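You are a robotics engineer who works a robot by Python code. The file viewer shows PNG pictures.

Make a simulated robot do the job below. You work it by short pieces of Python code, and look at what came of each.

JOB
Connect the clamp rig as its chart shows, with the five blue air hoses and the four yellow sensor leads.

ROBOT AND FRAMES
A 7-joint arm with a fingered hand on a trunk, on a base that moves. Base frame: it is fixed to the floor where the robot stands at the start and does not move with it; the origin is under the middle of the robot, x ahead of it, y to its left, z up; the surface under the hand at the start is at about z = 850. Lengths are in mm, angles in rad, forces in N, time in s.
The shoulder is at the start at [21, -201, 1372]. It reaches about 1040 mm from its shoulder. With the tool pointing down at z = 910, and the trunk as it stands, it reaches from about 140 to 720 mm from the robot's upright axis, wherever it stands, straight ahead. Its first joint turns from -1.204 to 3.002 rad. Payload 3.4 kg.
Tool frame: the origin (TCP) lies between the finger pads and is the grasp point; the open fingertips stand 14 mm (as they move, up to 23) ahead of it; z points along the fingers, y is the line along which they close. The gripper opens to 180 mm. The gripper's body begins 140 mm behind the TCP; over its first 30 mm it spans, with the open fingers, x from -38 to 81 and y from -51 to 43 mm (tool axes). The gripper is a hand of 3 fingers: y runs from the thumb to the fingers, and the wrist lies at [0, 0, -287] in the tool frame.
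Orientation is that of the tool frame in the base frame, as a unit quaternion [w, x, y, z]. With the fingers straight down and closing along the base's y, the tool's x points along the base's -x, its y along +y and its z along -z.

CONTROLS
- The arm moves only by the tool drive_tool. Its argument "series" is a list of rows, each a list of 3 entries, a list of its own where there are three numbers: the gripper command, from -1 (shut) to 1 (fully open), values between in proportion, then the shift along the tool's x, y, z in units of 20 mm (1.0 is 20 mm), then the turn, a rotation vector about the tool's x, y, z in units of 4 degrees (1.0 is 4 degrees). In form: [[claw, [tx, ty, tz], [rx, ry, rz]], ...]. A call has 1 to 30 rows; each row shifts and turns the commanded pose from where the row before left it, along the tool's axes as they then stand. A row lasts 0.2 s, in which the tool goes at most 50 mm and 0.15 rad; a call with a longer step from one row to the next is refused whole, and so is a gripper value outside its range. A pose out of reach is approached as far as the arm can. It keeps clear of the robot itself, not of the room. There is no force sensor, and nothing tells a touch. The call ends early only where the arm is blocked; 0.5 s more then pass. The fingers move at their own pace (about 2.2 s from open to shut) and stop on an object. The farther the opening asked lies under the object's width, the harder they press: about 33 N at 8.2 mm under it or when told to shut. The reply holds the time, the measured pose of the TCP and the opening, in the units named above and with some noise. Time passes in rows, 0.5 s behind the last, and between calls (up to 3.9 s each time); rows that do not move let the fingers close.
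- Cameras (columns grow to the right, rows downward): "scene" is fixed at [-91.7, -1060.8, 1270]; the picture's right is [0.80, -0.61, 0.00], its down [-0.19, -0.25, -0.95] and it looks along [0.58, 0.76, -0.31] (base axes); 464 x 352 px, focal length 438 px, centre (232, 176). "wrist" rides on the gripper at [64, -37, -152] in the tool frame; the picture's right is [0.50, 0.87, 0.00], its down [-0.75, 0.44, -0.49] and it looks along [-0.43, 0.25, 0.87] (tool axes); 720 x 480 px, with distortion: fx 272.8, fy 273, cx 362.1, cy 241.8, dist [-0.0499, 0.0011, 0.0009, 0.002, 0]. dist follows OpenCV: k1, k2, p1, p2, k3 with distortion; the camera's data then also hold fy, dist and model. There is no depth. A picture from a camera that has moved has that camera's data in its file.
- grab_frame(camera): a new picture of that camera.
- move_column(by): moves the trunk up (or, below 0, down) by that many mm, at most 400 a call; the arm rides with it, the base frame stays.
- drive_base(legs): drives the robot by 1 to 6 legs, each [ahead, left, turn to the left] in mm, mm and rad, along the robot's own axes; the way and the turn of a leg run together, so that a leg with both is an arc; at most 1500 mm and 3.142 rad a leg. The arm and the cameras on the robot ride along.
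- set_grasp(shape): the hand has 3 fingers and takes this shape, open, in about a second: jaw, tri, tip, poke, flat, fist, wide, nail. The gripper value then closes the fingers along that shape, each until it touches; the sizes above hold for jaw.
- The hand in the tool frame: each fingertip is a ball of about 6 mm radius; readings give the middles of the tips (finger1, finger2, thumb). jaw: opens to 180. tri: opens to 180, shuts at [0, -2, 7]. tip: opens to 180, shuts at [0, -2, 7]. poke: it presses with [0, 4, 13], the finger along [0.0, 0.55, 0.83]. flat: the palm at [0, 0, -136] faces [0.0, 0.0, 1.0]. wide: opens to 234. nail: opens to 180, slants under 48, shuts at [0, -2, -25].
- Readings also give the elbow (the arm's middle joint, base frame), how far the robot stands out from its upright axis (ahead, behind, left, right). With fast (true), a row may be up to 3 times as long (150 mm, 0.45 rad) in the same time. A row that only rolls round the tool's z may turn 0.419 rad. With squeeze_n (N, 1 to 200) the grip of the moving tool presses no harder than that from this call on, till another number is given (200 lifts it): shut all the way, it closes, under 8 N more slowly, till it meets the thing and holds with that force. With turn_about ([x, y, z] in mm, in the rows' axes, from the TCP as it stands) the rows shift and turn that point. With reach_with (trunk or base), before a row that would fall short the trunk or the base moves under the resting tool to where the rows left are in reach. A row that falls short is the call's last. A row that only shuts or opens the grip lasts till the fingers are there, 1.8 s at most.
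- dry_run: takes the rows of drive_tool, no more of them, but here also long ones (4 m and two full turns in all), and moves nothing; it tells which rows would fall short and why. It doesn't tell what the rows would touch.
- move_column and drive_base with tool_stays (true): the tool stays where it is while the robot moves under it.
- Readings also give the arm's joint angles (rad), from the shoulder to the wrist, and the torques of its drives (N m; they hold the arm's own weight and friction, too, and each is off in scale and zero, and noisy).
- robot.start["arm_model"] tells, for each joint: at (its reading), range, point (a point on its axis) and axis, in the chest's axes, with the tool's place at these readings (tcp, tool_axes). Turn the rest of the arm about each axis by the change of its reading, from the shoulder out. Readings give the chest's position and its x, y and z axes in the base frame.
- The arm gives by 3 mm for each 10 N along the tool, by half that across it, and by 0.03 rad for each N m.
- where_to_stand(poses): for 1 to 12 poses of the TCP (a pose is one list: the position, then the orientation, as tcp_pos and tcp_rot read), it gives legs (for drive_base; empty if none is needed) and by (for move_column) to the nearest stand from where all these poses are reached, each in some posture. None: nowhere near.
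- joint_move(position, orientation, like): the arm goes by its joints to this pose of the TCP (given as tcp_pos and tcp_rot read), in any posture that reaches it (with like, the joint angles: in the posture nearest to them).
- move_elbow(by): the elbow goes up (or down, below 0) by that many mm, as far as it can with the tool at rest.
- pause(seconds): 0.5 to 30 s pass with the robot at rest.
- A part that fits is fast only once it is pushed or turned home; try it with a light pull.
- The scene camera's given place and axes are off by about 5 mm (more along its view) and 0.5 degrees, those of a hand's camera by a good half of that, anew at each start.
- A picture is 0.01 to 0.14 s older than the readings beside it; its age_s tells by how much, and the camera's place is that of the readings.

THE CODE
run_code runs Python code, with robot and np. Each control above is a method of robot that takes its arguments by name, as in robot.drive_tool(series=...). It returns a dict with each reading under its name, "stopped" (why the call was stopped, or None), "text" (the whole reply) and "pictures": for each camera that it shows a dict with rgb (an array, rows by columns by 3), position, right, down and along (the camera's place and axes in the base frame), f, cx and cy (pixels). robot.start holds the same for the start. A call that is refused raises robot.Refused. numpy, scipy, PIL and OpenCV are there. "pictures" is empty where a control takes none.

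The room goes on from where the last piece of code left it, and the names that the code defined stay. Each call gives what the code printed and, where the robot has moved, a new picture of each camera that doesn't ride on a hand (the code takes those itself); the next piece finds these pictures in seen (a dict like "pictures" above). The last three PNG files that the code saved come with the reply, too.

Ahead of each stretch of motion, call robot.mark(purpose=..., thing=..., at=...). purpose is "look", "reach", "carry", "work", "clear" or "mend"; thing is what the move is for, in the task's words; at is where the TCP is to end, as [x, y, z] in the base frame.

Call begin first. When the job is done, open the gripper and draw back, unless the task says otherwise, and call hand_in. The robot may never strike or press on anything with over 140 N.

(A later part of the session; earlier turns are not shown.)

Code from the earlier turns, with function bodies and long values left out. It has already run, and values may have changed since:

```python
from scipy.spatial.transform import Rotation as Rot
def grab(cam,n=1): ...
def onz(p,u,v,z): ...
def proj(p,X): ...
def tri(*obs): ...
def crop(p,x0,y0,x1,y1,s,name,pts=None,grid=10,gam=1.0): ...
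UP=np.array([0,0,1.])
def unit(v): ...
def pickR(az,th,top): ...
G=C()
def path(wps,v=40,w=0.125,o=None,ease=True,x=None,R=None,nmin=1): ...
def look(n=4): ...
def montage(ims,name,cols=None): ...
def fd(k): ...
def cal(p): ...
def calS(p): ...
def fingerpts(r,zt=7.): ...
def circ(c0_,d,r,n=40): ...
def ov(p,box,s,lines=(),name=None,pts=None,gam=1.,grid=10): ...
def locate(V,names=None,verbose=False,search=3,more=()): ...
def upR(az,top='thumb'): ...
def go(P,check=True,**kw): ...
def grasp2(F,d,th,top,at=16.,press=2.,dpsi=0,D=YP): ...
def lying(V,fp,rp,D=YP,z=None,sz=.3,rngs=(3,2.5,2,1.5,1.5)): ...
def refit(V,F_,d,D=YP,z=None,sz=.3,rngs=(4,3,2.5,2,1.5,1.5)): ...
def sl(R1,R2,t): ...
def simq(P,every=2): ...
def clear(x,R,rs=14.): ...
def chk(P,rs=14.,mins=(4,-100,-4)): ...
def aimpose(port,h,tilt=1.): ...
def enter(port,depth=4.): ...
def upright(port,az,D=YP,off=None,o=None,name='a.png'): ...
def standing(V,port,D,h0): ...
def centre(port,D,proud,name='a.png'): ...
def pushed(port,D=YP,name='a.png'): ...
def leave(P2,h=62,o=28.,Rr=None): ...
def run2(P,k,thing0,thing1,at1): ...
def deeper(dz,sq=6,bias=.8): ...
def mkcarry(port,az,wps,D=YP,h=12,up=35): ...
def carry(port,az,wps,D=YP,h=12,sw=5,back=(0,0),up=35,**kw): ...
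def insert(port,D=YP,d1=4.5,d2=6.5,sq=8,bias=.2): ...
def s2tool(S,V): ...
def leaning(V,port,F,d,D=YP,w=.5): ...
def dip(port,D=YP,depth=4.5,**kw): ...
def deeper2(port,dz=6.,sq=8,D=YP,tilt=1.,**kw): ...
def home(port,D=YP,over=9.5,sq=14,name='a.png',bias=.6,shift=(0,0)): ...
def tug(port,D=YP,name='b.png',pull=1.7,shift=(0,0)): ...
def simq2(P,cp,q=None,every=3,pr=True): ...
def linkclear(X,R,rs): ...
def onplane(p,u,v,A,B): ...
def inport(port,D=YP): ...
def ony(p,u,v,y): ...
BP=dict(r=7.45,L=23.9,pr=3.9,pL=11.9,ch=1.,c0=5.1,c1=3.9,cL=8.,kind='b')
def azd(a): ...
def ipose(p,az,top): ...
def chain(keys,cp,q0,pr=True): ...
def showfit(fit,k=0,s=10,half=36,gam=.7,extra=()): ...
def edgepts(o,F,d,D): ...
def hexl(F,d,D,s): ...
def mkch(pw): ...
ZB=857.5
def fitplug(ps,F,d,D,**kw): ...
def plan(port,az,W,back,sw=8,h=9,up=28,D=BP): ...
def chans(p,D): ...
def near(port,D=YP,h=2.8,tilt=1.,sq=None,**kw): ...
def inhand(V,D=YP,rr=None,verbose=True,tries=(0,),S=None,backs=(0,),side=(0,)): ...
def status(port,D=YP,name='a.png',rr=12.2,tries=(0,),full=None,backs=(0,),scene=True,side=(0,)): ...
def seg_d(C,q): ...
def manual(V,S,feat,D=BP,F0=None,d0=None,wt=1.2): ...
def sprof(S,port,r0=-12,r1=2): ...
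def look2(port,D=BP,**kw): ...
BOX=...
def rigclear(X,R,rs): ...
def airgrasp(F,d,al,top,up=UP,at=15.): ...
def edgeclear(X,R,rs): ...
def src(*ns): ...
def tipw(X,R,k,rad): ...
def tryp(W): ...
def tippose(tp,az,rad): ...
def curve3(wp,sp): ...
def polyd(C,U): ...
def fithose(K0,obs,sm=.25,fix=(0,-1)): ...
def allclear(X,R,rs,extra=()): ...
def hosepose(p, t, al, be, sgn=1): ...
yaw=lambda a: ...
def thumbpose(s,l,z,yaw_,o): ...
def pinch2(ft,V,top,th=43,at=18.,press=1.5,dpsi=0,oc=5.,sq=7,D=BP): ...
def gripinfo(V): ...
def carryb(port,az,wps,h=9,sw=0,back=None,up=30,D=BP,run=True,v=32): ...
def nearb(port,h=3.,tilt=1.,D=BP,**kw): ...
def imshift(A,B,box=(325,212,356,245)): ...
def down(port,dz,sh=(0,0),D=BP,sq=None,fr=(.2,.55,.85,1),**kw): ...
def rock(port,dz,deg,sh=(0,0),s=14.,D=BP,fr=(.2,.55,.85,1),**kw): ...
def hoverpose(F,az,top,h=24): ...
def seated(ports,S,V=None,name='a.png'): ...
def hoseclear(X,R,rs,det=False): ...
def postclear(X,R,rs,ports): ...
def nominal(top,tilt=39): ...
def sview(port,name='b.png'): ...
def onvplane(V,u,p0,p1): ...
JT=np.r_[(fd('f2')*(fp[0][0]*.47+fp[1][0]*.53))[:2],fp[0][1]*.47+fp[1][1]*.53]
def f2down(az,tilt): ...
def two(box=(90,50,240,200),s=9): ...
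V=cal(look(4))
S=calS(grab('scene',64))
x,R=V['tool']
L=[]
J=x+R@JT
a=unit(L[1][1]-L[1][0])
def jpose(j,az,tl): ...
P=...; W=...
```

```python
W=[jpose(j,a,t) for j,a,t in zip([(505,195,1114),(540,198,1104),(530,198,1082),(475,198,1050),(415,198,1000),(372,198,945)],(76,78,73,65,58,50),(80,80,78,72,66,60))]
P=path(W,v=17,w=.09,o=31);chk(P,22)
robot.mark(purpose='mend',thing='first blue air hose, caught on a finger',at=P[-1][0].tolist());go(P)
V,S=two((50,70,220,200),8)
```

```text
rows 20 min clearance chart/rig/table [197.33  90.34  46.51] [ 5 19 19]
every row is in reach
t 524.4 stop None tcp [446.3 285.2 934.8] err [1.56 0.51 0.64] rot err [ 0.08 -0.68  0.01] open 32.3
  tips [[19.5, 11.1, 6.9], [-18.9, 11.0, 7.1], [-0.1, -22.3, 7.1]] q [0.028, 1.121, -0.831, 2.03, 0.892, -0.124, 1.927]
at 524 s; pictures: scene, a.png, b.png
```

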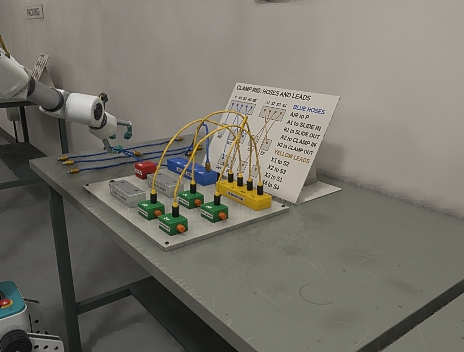

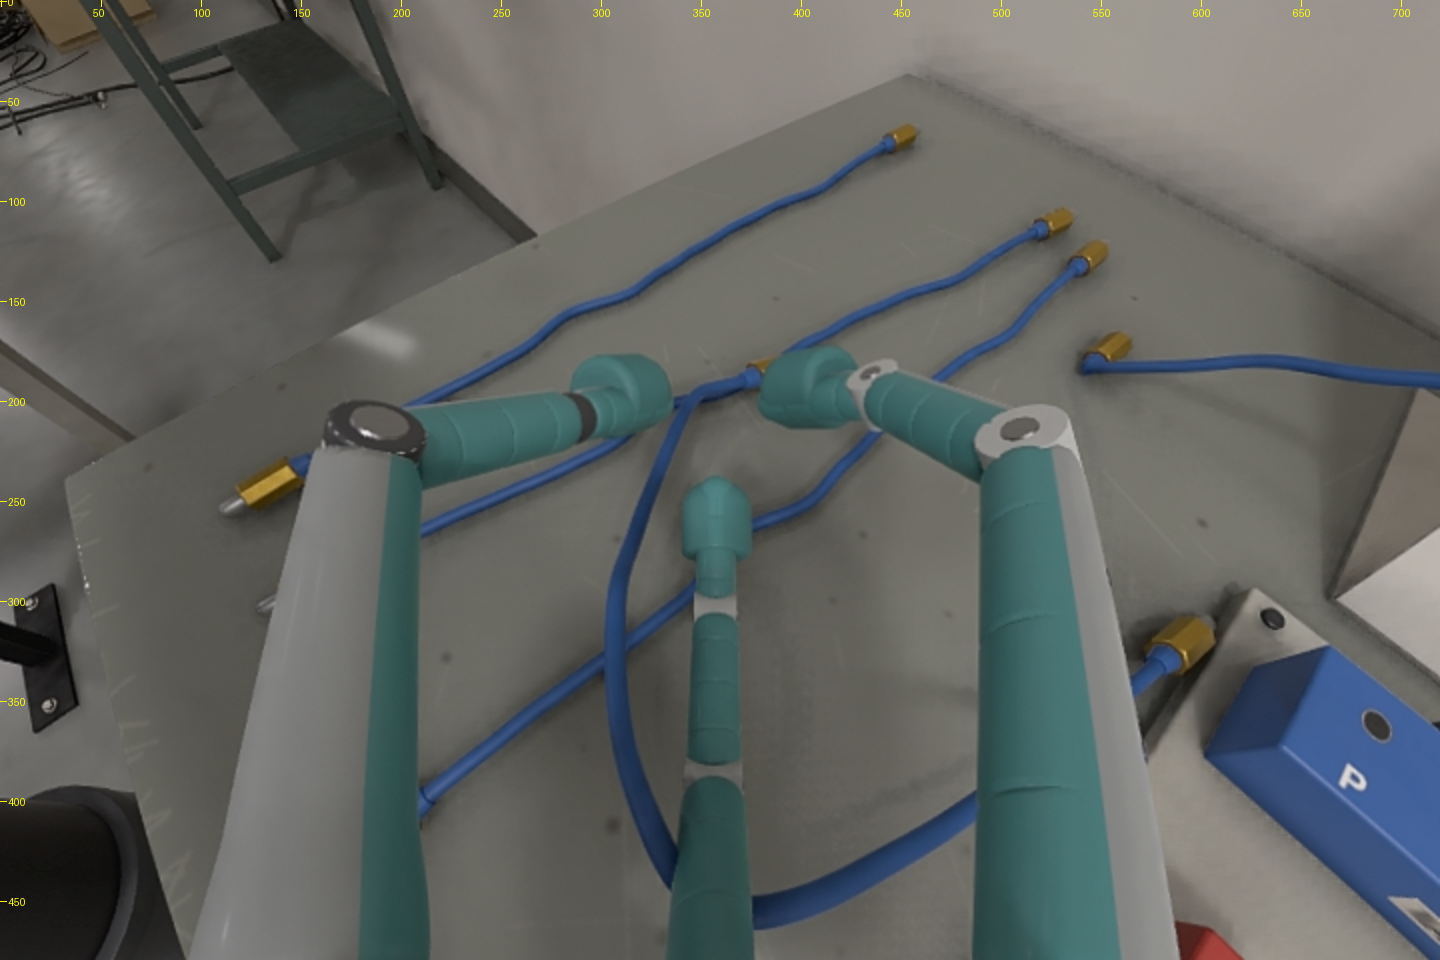

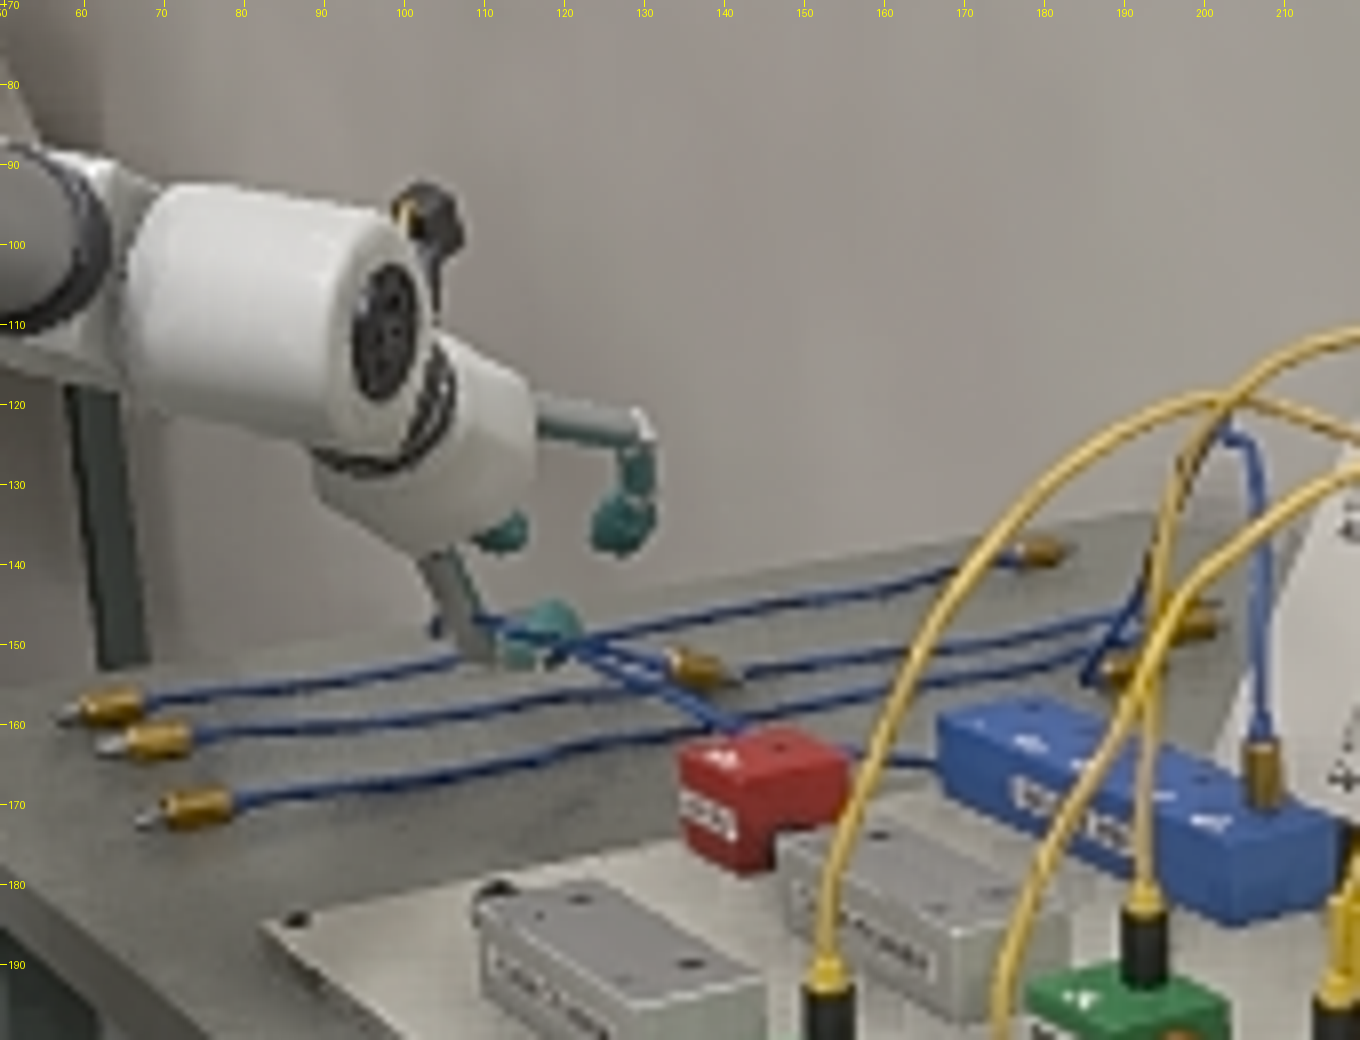

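```python
x,R=V['tool'];print(onz(V,381,184,862),onz(V,590,322,ZB))
R0=G.R.copy();Ru=upR(183,'thumb');print(np.degrees(Rot.from_matrix(Ru@R0.T).as_rotvec()))
Rm=f2down(58,45);Rn=f2down(70,15)
W=[((430,215,1010),f2down(52,56)),((505,240,1075),Rm),((520,240,1135),f2down(62,32)),((490,205,1185),Rn),((455,90,1190),sl(Rn,Ru,.6)),((470,-62,1185),Ru)]
W=[(np.array(j,float)-R_@JT,R_) for j,R_ in W]
P=path(W,v=20,w=.09,o=[31,31,31,40,60,70]);chk(P,40);simq(P,4)
```

```text
[525.42 344.74 862.  ] [562.12 130.82 857.5 ]
[-63.79   3.9   65.84]
rows 32 min clearance chart/rig/table [231.6   98.8   43.53] [7 0 0]
every row is in reach
0 [ 0.09  1.14 -0.87  2.03  0.95 -0.14  1.92] 0.0 0.0 [  19.  -82. 1255.] [ 292.   96. 1088.]
4 [ 0.34  1.11 -0.9   2.06  1.09 -0.41  1.91] 0.0 0.0 [  65.  -76. 1260.] [ 361.  119. 1160.]
8 [ 0.68  0.96 -0.94  1.95  1.25 -0.85  1.85] 0.0 0.0 [ 149.  -41. 1258.] [ 456.  160. 1244.]
12 [ 0.96  0.89 -1.02  1.93  1.33 -1.31  1.87] 0.0 0.0 [ 207.  -22. 1298.] [ 499.  199. 1345.]
16 [ 1.05  0.98 -1.08  2.02  1.41 -1.52  1.71] 0.0 0.0 [ 194.  -46. 1331.] [ 477.  186. 1377.]
20 [ 1.06  1.14 -1.11  2.09  1.46 -1.53  1.35] 0.0 0.0 [ 150.  -79. 1357.] [ 447.  138. 1378.]
24 [ 1.08  1.24 -1.15  2.04  1.47 -1.54  1.  ] 0.0 0.0 [ 122.  -96. 1374.] [ 445.   83. 1376.]
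28 [ 1.08  1.31 -1.17  1.95  1.46 -1.53  0.67] 0.0 0.0 [  99. -106. 1387.] [ 445.   20. 1372.]
31 [ 1.09  1.35 -1.19  1.87  1.45 -1.51  0.46] 0.0 0.0 [  87. -111. 1393.] [ 444.  -22. 1369.]
at 524 s; pictures: scene
```

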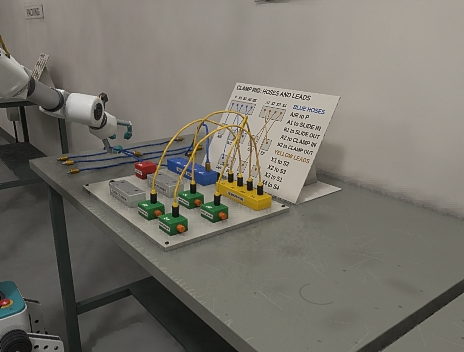

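```python
P=path(W[:4],v=20,w=.09,o=[31,31,50,70]);chk(P,40)
robot.mark(purpose='mend',thing='first blue air hose, caught on a finger',at=P[-1][0].tolist());go(P)
V,S=two((70,20,240,190),8)
```

```text
rows 16 min clearance chart/rig/table [231.55  98.75  43.48] [7 0 0]
every row is in reach
t 528.2 stop None tcp [ 512.1  273.7 1096.8] err [-2.65  0.71 -0.52] rot err [ 0.3  -0.52  0.07] open 69.9
  tips [[36.2, 20.4, 6.2], [-34.6, 19.5, 7.1], [0.7, -41.8, 6.8]] q [1.021, 0.922, -1.038, 2.018, 1.361, -1.513, 1.864]
at 528 s; pictures: scene, a.png, b.png
```

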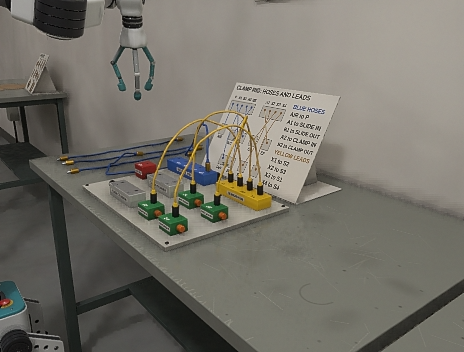

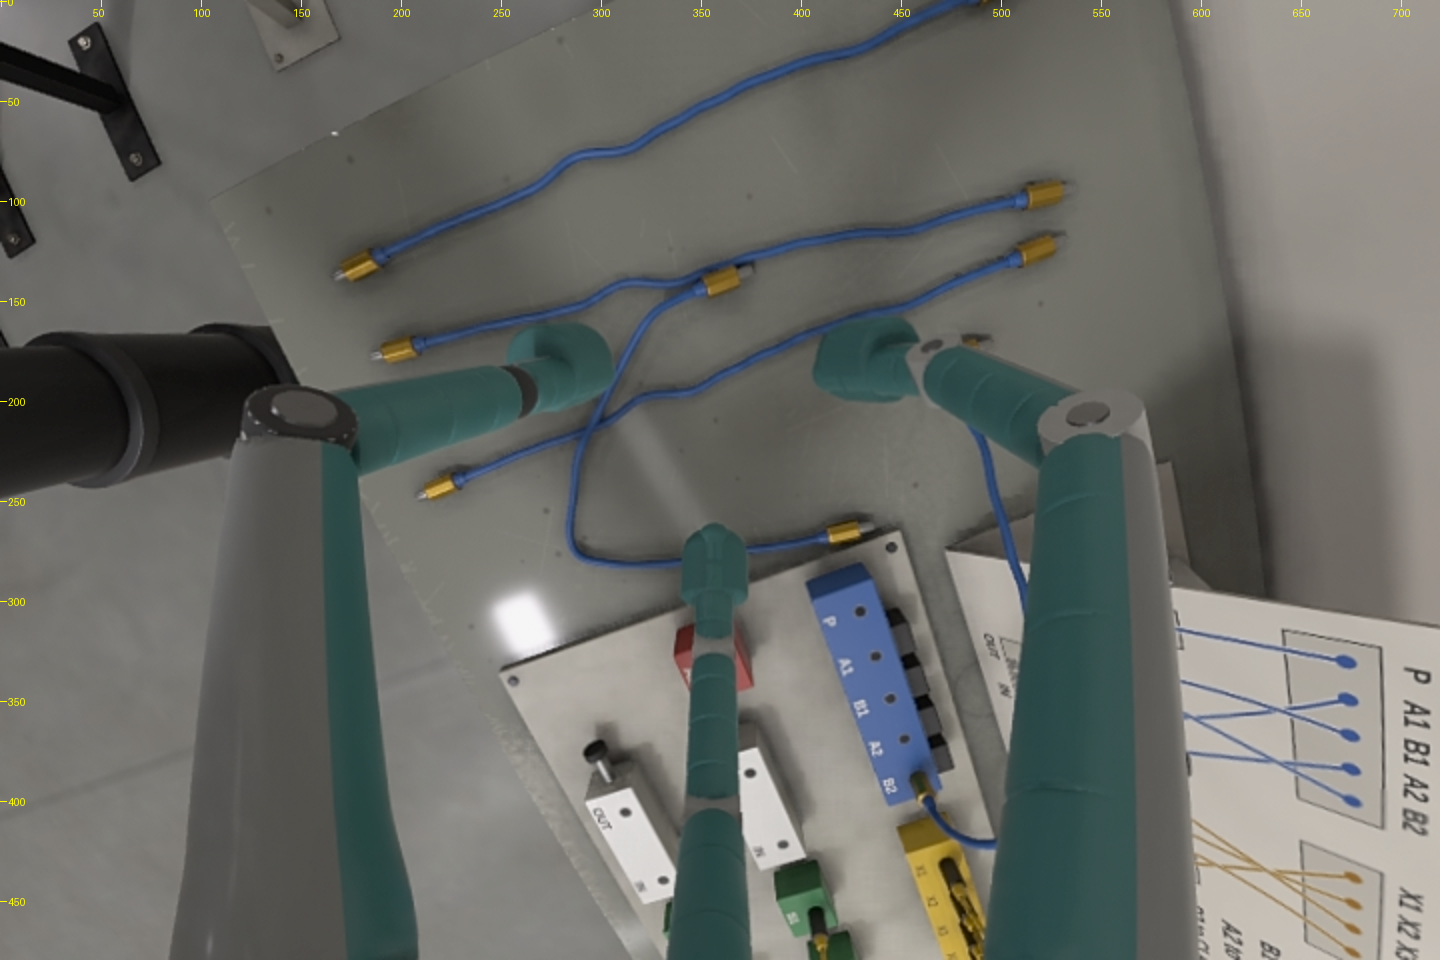

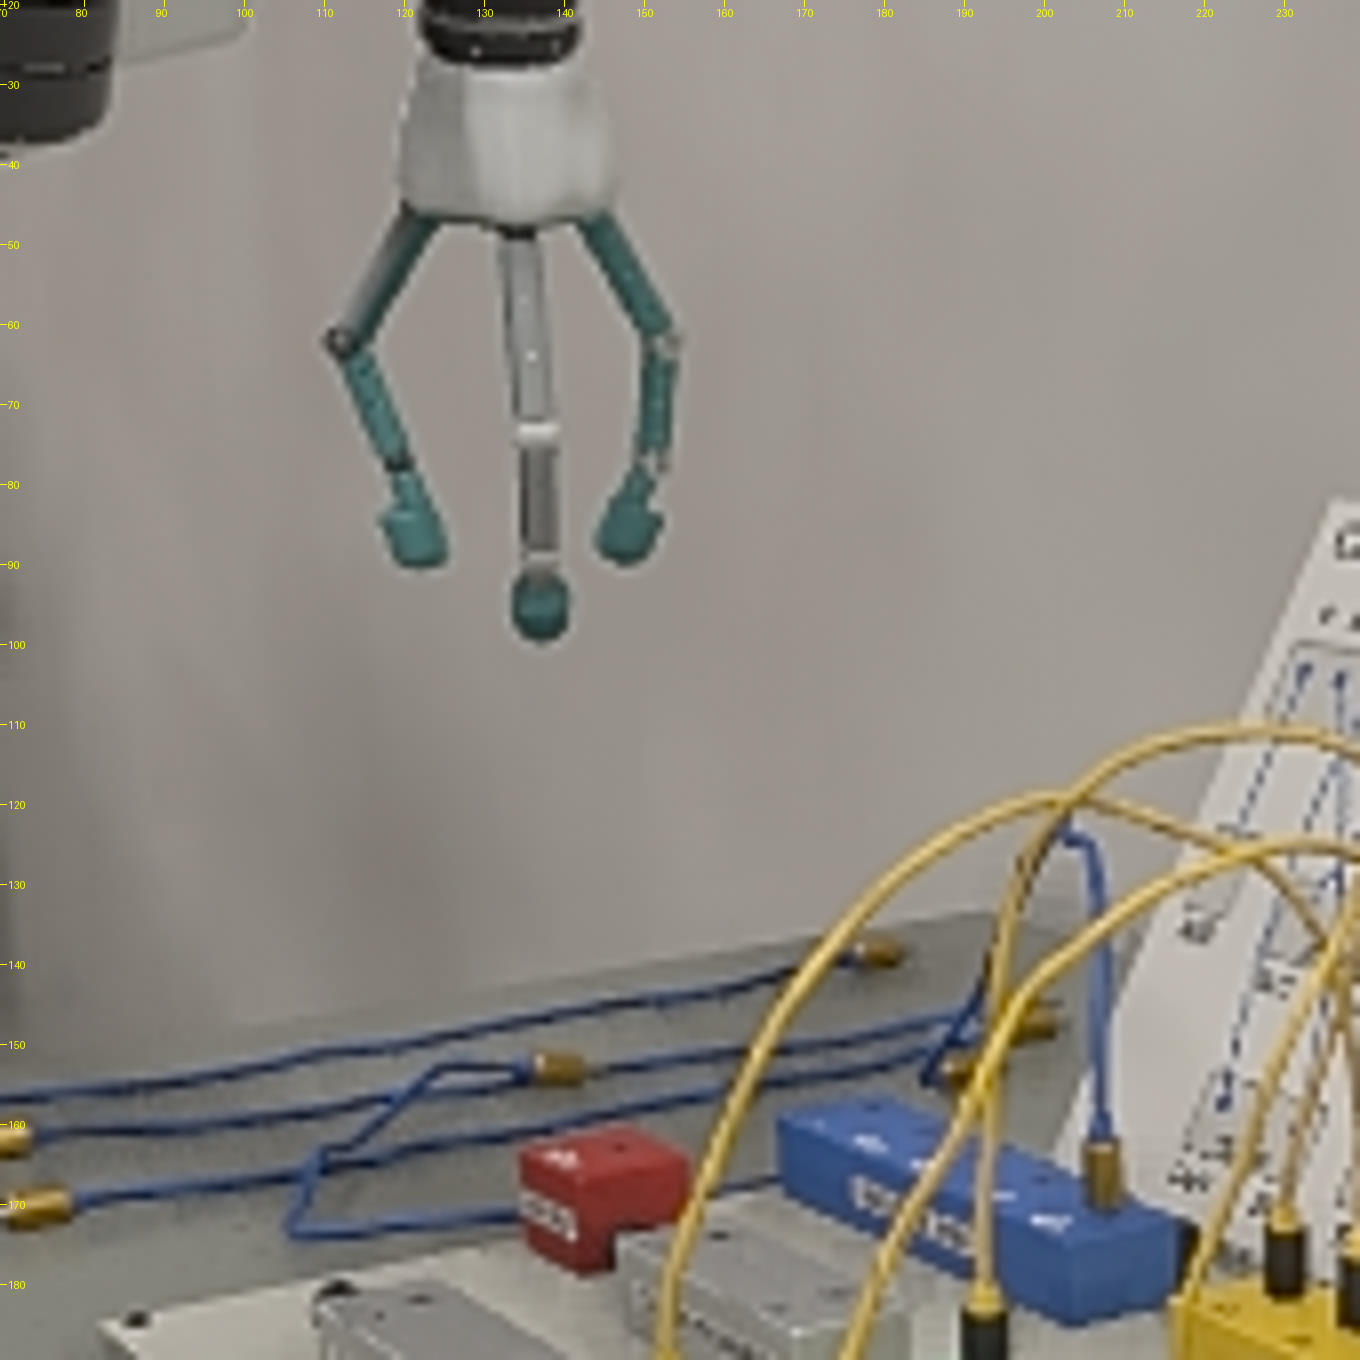

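```python
V=locate(cal(look(10)));G.V=V
FT={}
for k,(fp,rp) in dict(h1n=((430,264),(413,268)),h1f=((369,137),(352,143)),h3n=((212,246),(226,240)),h4n=((191,177),(208,172)),h5n=((170,137),(188,128)),h3f=((527,121),(509,128)),h4f=((531,95),(513,99))).items():
    print(k,end=' ');FT[k]=lying(V,fp,rp,BP,ZB)
for u in[(405,270),(390,272),(375,274),(335,282),(310,282),(290,277),(284,262),(288,235),(298,205),(312,178),(325,157),(345,145)]:print(u,onz(V,*u,854).round())
print('plate edge',[onz(V,*u,863).round(1) for u in[(449,265),(400,282),(375,291),(330,306),(251,334)]])
print('h3',[onz(V,*u,854).round() for u in[(235,238),(290,215),(320,198),(345,194),(380,176),(420,160),(455,150),(500,131)]])
print('h4',[onz(V,*u,854).round() for u in[(215,171),(260,161),(300,150),(315,141),(338,141),(360,133),(400,122),(450,115),(500,103)]])
montage([showfit(FT['h1n'],s=9,half=40),showfit(FT['h1f'],s=9,half=40)],'a.png')
```

```text
locate ['SI', 'CI', 'CO', 'A2', 'B1', 'A1', 'P'] rms px 0.07 tool-cmd [-3.68  2.57  0.3 ] [ 0.36 -0.51  0.07]
h1n F [577.86 135.63 857.62] az -4.3 dz 0.03 sd [0.19 0.2  0.33 0.01 0.04] rms 0.31 [101]
h1f F [550.77 344.17 857.52] az 1.5 dz -0.13 sd [0.18 0.14 0.3  0.02 0.03] rms 0.36 [97]
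h3n F [276.22 277.99 857.48] az -179.8 dz -0.02 sd [0.35 0.18 0.3  0.01 0.02] rms 0.28 [84]
h4n F [293.51 382.43 857.5 ] az 173.4 dz -0.05 sd [0.32 0.16 0.3  0.01 0.02] rms 0.30 [87]
h5n F [293.2  444.25 857.5 ] az -179.3 dz -0.06 sd [0.31 0.18 0.3  0.02 0.01] rms 0.29 [90]
h3f F [767.07 291.06 857.5 ] az 2.2 dz -0.01 sd [0.28 0.14 0.3  0.01 0.01] rms 0.17 [80]
h4f F [780.55 324.07 857.49] az -6.3 dz -0.01 sd [0.29 0.15 0.3  0.01 0.01] rms 0.13 [73]
(405, 270) [541. 137. 854.]
(390, 272) [517. 142. 854.]
(375, 274) [494. 147. 854.]
(335, 282) [429. 156. 854.]
(310, 282) [391. 170. 854.]
(290, 277) [364. 189. 854.]
(284, 262) [366. 215. 854.]
(288, 235) [389. 253. 854.]
(298, 205) [421. 290. 854.]
(312, 178) [456. 319. 854.]
(325, 157) [484. 340. 854.]
(345, 145) [517. 346. 854.]
plate edge [array([607.1, 125.2, 863. ]), array([526.7, 124.7, 863. ]), array([484.9, 123.7, 863. ]), array([408.5, 123.8, 863. ]), array([265.3, 120.6, 863. ])]
h3 [array([309., 277., 854.]), array([404., 280., 854.]), array([456., 288., 854.]), array([493., 281., 854.]), array([550., 288., 854.]), array([612., 290., 854.]), array([664., 287., 854.]), array([733., 291., 854.])]
h4 [array([325., 378., 854.]), array([394., 368., 854.]), array([454., 362., 854.]), array([479., 366., 854.]), array([510., 354., 854.]), array([543., 354., 854.]), array([601., 349., 854.]), array([670., 335., 854.]), array([742., 327., 854.])]
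at 528 s; pictures: a.png
```

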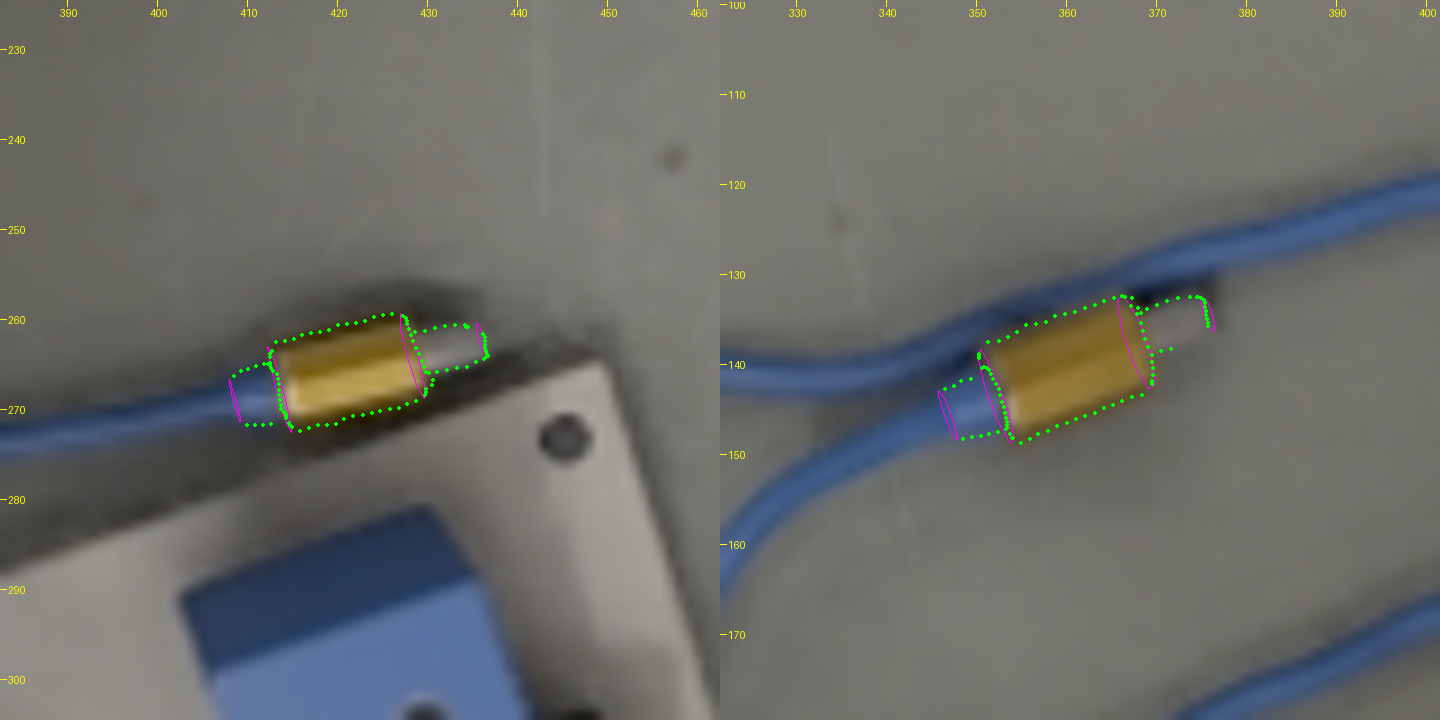

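```python
BOX.append((np.array([445.5,82.4,880.]),np.array([26,26,17.])));BOX[3]=(np.array([437.,-115.5,857.]),np.array([173.,240.5,6.]))
def tipat(k,p,R,o):return np.array(p,float)-R@(fd(k)*(o/2+6)+[0,0,7])
Rs=pickR(-42,50,'f1');Rs2=pickR(-30,46,'f1');o=31
Xa=tipat('f2',(505,134,857.8),Rs,o);Xb=tipat('f2',(522,186,857.8),Rs2,o)
print(Xa,Xb,rigclear(Xa,Rs,21.5),clear(Xa,Rs,21.5),rigclear(Xb,Rs2,21.5),clear(Xb,Rs2,21.5))
P=path([(Xa+[-15,45,110],sl(G.R,Rs,.75)),(Xa+UP*26,Rs)],v=30,w=.13,o=[40,31]);chk(P,22);simq(P,3)
```

```text
[520.23 145.34 870.07] [533.8  200.69 870.3 ] [129.   12.7 170.1   1.2  20.5] (np.float64(104.89817332323045), np.float64(32.27565009345742), np.float64(0.8999999999999773)) [176.   68.1 209.1  48.8  67. ] (np.float64(126.55786758480625), np.float64(83.46529305578906), np.float64(0.8999999999999773))
rows 11 min clearance chart/rig/table [112.16  33.43  26.74] [10 10 10]
every row is in reach
0 [ 1.    0.94 -1.05  2.03  1.31 -1.49  1.91] 0.0 0.0 [ 201.  -35. 1317.] [ 476.  205. 1369.]
3 [ 0.85  1.   -1.14  2.18  0.87 -1.45  2.32] 0.0 0.0 [ 167.  -47. 1293.] [ 412.  226. 1315.]
6 [ 0.67  0.93 -1.22  2.13  0.4  -1.52  2.68] 0.0 0.0 [ 150.  -30. 1244.] [ 376.  257. 1233.]
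9 [ 0.52  0.8  -1.21  1.88  0.11 -1.51  2.87] 0.0 0.0 [ 136.    4. 1191.] [ 380.  268. 1135.]
10 [ 0.49  0.77 -1.19  1.82  0.06 -1.5   2.89] 0.0 0.0 [ 133.   14. 1179.] [ 383.  269. 1116.]
at 528 s; pictures: scene
```

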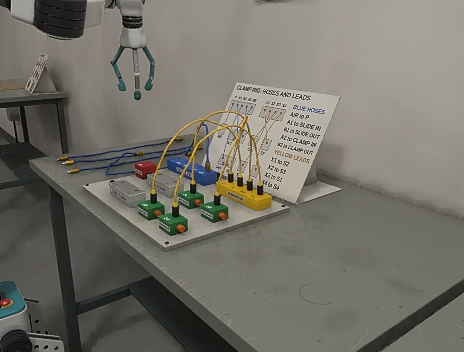

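```python
Rs=pickR(-36,50,'f1');Xa=tipat('f2',(505,134,857.8),Rs,31);print(rigclear(Xa,Rs,21.5))
P=path([(Xa+[-15,45,110],sl(G.R,Rs,.75)),(Xa+UP*24,Rs)],v=32,w=.13,o=[40,31]);chk(P,22)
G.thing='first blue air hose';robot.mark(purpose='mend',thing='first blue air hose, drawn clear of the plate',at=Xa.tolist());go(P)
V=locate(cal(look(8)));G.V=V;x,R=V['tool'];print(x-G.x)
crop(V,0,0,720,480,2,'a.png',grid=50,gam=.8)
ft=refit(V,FT['h1n']['F'],FT['h1n']['d'],BP,ZB);print('f2 tip',x+R@V['tips'][1])
```

```text
[125.3  16.  162.8   0.7  16.9]
rows 11 min clearance chart/rig/table [112.4   34.94  24.74] [10 10 10]
every row is in reach
t 531.1 stop None tcp [517.2 147.4 893.7] err [-1.77  0.53 -0.37] rot err [ 0.28 -0.3  -0.08] open 31.9
  tips [[18.9, 10.3, 6.9], [-19.2, 10.7, 7.3], [-0.4, -22.7, 7.4]] q [0.417, 0.787, -1.126, 1.859, 0.007, -1.436, 2.793]
locate ['CO'] rms px 0.02 tool-cmd [-2.49  0.96 -0.15] [ 0.37 -0.37 -0.05]
[-2.49  0.96 -0.15]
F [577.36 134.24 857.43] az -4.6 dz 0.01 sd [0.19 0.19 0.3  0.   0.01] rms 0.37 [91]
f2 tip [502.26 134.98 880.91]
at 531 s; pictures: scene, a.png
```

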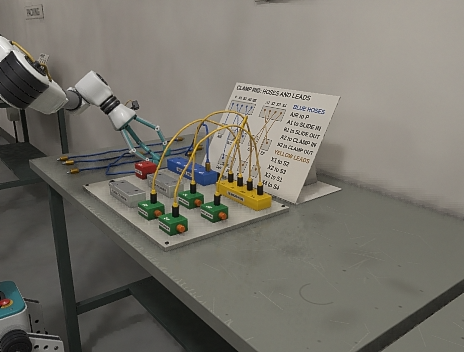

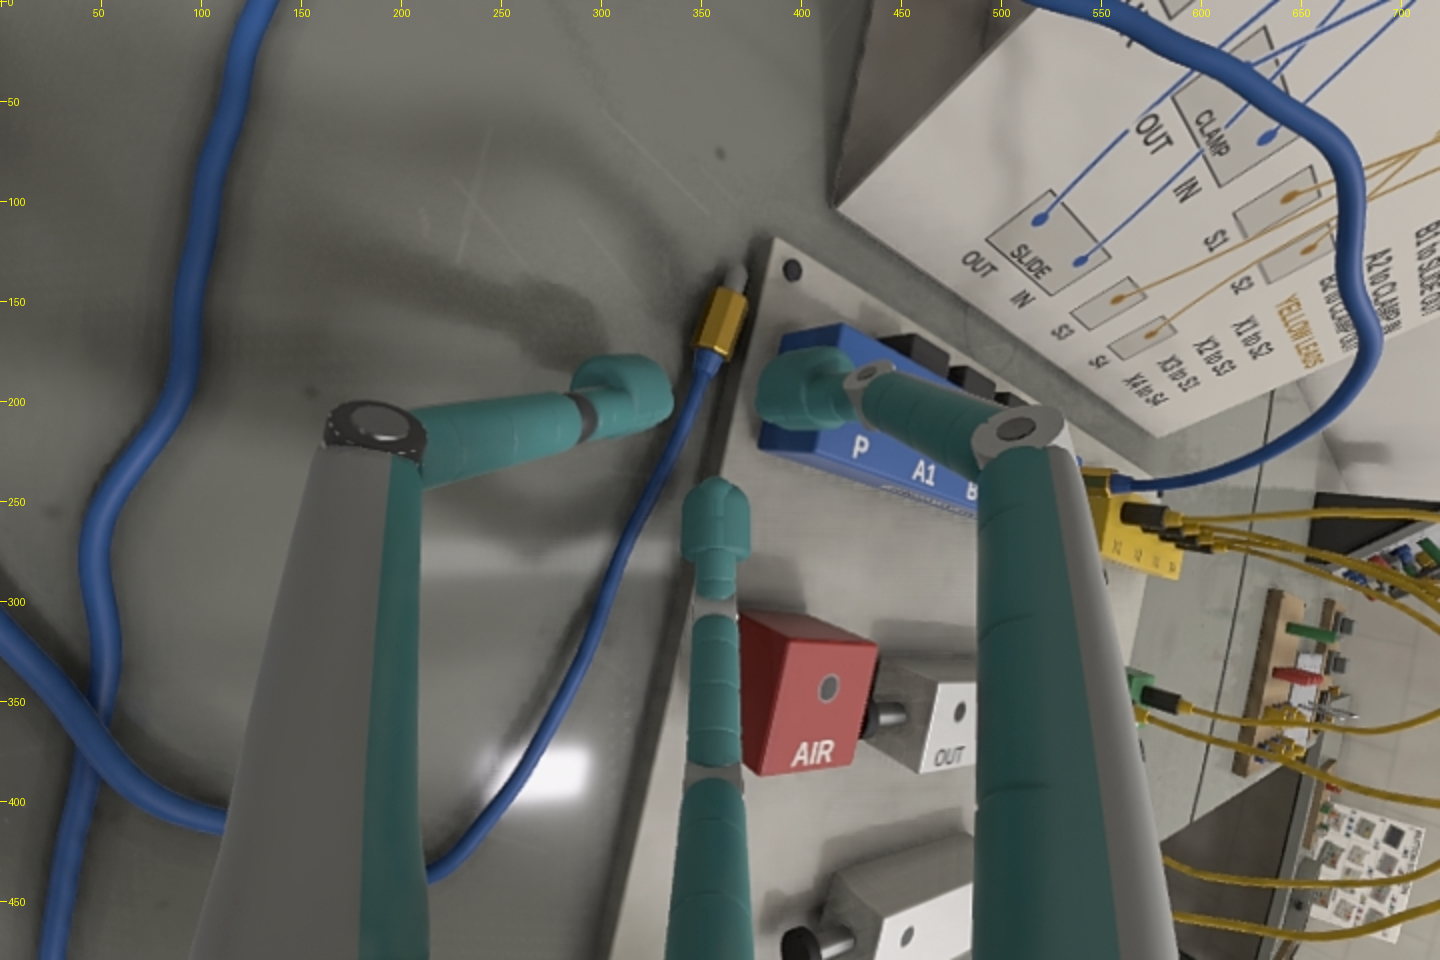

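```python
print('hose',[onz(V,*u,854).round(1) for u in[(352,188),(343,210),(330,238),(312,274),(298,308),(282,345)]])
print('edge',[onz(V,*u,863).round(1) for u in[(387,119),(372,185),(361,232),(336,345),(322,410)]])
```

```text
hose [array([545.8, 134.2, 854. ]), array([527.4, 137. , 854. ]), array([504.4, 141.9, 854. ]), array([475.9, 148.9, 854. ]), array([450.5, 153. , 854. ]), array([423.5, 158.1, 854. ])]
edge [array([604.9, 124.3, 863. ]), array([551.4, 123. , 863. ]), array([514.6, 122.4, 863. ]), array([428. , 119.9, 863. ]), array([377.8, 118.2, 863. ])]
at 531 s; pictures: none, as the robot has not moved
```

```python
X0=G.x+np.array([1.7,-4.3,-23.]);R1=pickR(-30,47,'f1');R2=pickR(-25,43,'f1')
t0=X0+G.R@(fd('f2')*21.5+[0,0,7])
X1=tipat('f2',t0+[8,25,0],sl(G.R,R1,.5),31);X2=tipat('f2',t0+[19,52,0],R1,31)
P=path([(X0+UP*9,G.R),(X0,G.R)],v=10,o=31);P+=path([(X1,sl(G.R,R1,.5)),(X2,R1)],v=10,o=31,x=X0)
P+=path([(X2+[3,-6,12],R1),(X2+[18,-14,24],R2)],v=14,o=31,x=X2,R=R1)
print(min(rigclear(a,b,21.5).min() for a,b,_ in P));go(P)
V=locate(cal(look(8)));G.V=V;x,R=V['tool'];crop(V,0,0,720,480,2,'a.png',grid=50,gam=.8)
```

```text
-3.5
t 534.6 stop None tcp [555.1 183.7 895. ] err [-0.58  1.42 -0.25] rot err [ 0.16 -0.62  0.06] open 32.2
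  tips [[18.9, 10.3, 6.9], [-19.2, 10.7, 7.3], [-0.4, -22.7, 7.4]] q [0.344, 0.703, -1.059, 1.77, -0.206, -1.274, 2.648]
locate ['CO', 'B1', 'A1', 'P'] rms px 0.09 tool-cmd [-0.58  3.05  0.67] [ 0.13 -0.48 -0.02]
at 535 s; pictures: scene, a.png
```

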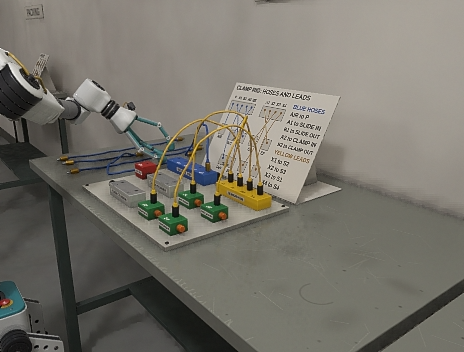

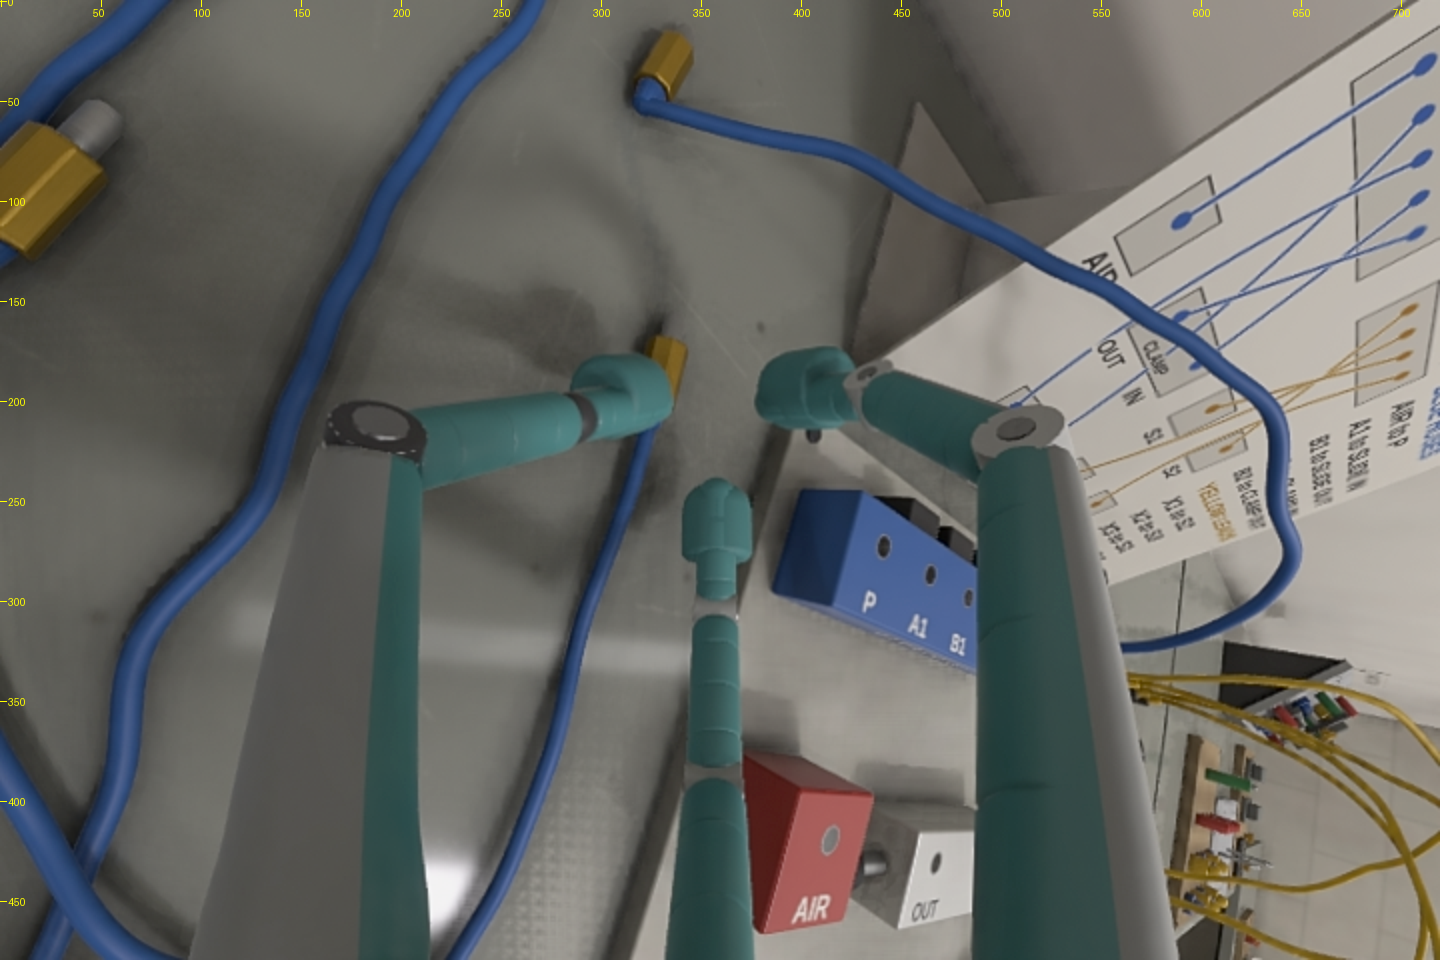

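```python
ft=lying(V,(333,173),(326,203),BP,ZB);montage([showfit(ft,s=10,half=45)],'a.png')
print([onz(V,*u,854).round(1) for u in[(322,218),(316,245),(305,275),(293,308),(280,355)]])
Xg,Rg=grasp2(ft['F'],ft['d'],43,'f1',18,1.5,0,BP);print(Xg,rigclear(Xg,Rg,21.5),Xg-x)
```

```text
F [594.15 193.07 857.47] az 8.3 dz -0.00 sd [0.23 0.18 0.3  0.01 0.02] rms 0.16 [37]
[array([559.8, 186.3, 854. ]), array([539.9, 182.8, 854. ]), array([517.2, 182.3, 854. ]), array([493.5, 181.7, 854. ]), array([462.1, 178.2, 854. ])]
[575.87 190.4  865.73] [131.3  13.8 169.9   8.8  30.8] [ 20.77   5.07 -30.2 ]
at 535 s; pictures: a.png
```

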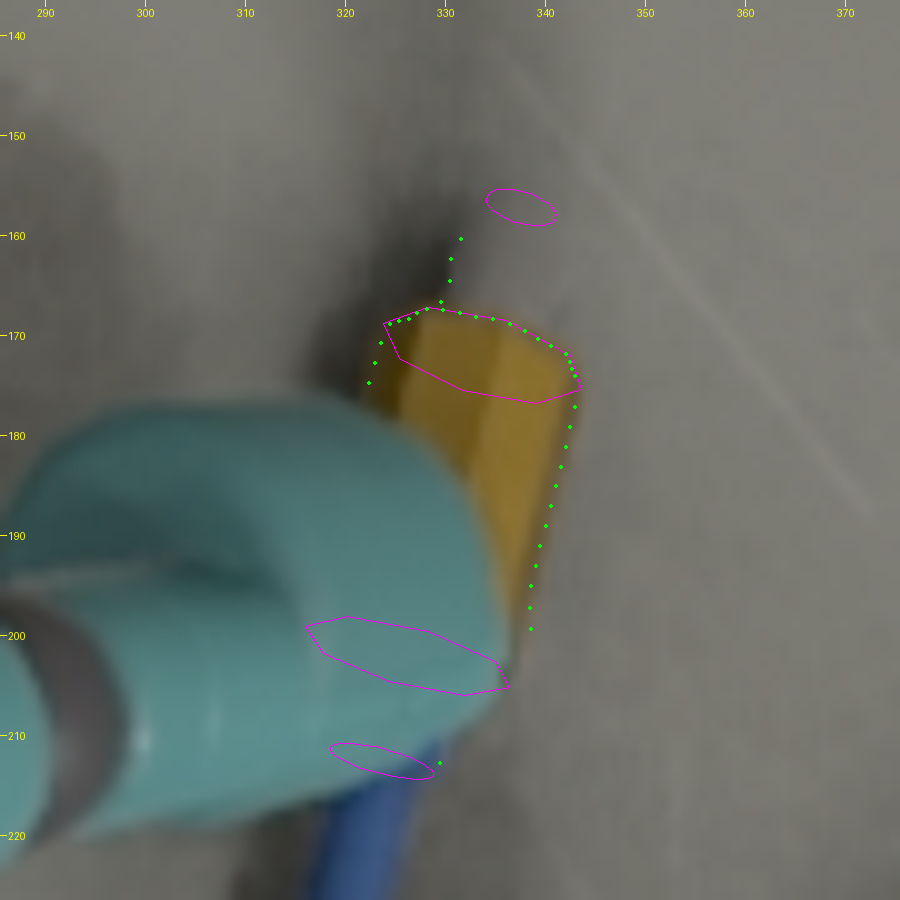

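```python
off=x-G.x;Xh,Rh=hoverpose(ft['F'],8.3,'f1',h=20)
robot.mark(purpose='reach',thing='plug of the first blue air hose',at=Xg.tolist())
go(path([(Xh-off*[1,.6,1],Rh)],v=14,w=.13,o=31))
V=locate(cal(look(8)));G.V=V;x,R=V['tool'];ft=refit(V,ft['F'],ft['d'],BP,ZB);montage([showfit(ft,s=10,half=45)],'a.png')
print(V['tips'])
```

```text
t 536.2 stop None tcp [576.9 188.8 885.9] err [0.45 0.22 0.81] rot err [ 0.07 -0.58 -0.29] open 32.2
  tips [[18.9, 10.3, 6.9], [-19.2, 10.7, 7.3], [-0.4, -22.7, 7.4]] q [0.405, 0.942, -1.157, 1.724, -0.098, -0.63, 2.358]
locate ['A2', 'B1', 'A1', 'P'] rms px 0.08 tool-cmd [0.69 3.03 1.1 ] [ 0.16 -0.57 -0.27]
F [594.46 193.38 857.39] az 8.6 dz -0.00 sd [0.28 0.13 0.31 0.   0.01] rms 0.23 [66]
[[ 18.9  10.3   6.9]
 [-19.2  10.7   7.3]
 [ -0.4 -22.7   7.4]]
at 536 s; pictures: scene, a.png
```

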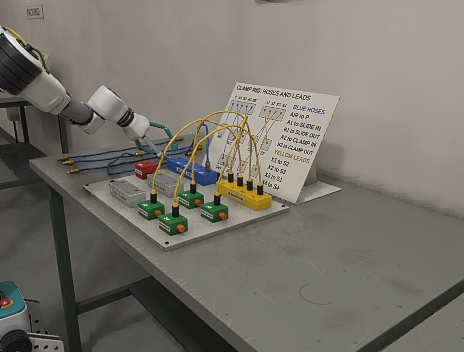

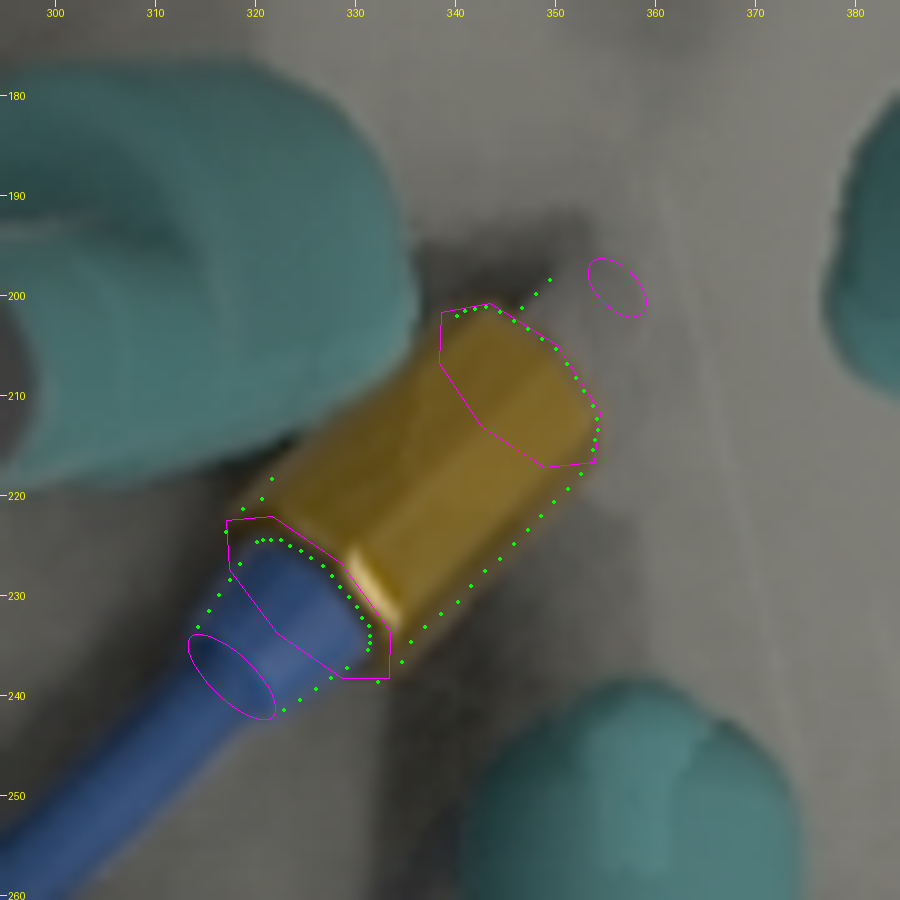

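```python
V=pinch2(ft,V,'f1');montage([showfit(G.ft,s=10,half=45)],'a.png');crop(V,0,0,720,480,2,'b.png',grid=50,gam=.8)
```

```text
t 538.1 stop None tcp [576.5 189.9 866.2] err [0.99 2.33 1.65] rot err [ 0.35 -0.7   0.04] open 17.2
  tips [[7.6, 4.8, 5.1], [-11.5, 7.6, 7.1], [-0.3, -11.4, 6.1]] q [0.377, 0.911, -1.14, 1.662, -0.131, -0.579, 2.361]
locate ['B1', 'A1', 'P'] rms px 0.09 tool-cmd [1.61 3.38 1.76] [ 0.27 -0.62 -0.  ]
F [ 3.51  3.41 20.24] d [0.59 0.31 0.74] tilt 41.9 rms 0.22 [35] [ -8.42 -17.38 -17.35] [13.31 10.65 11.53]
tip radii [ 9.  13.8 11.4] plug at tip plane: along top -7.1 side 1.7
at 538 s; pictures: scene, a.png, b.png
```

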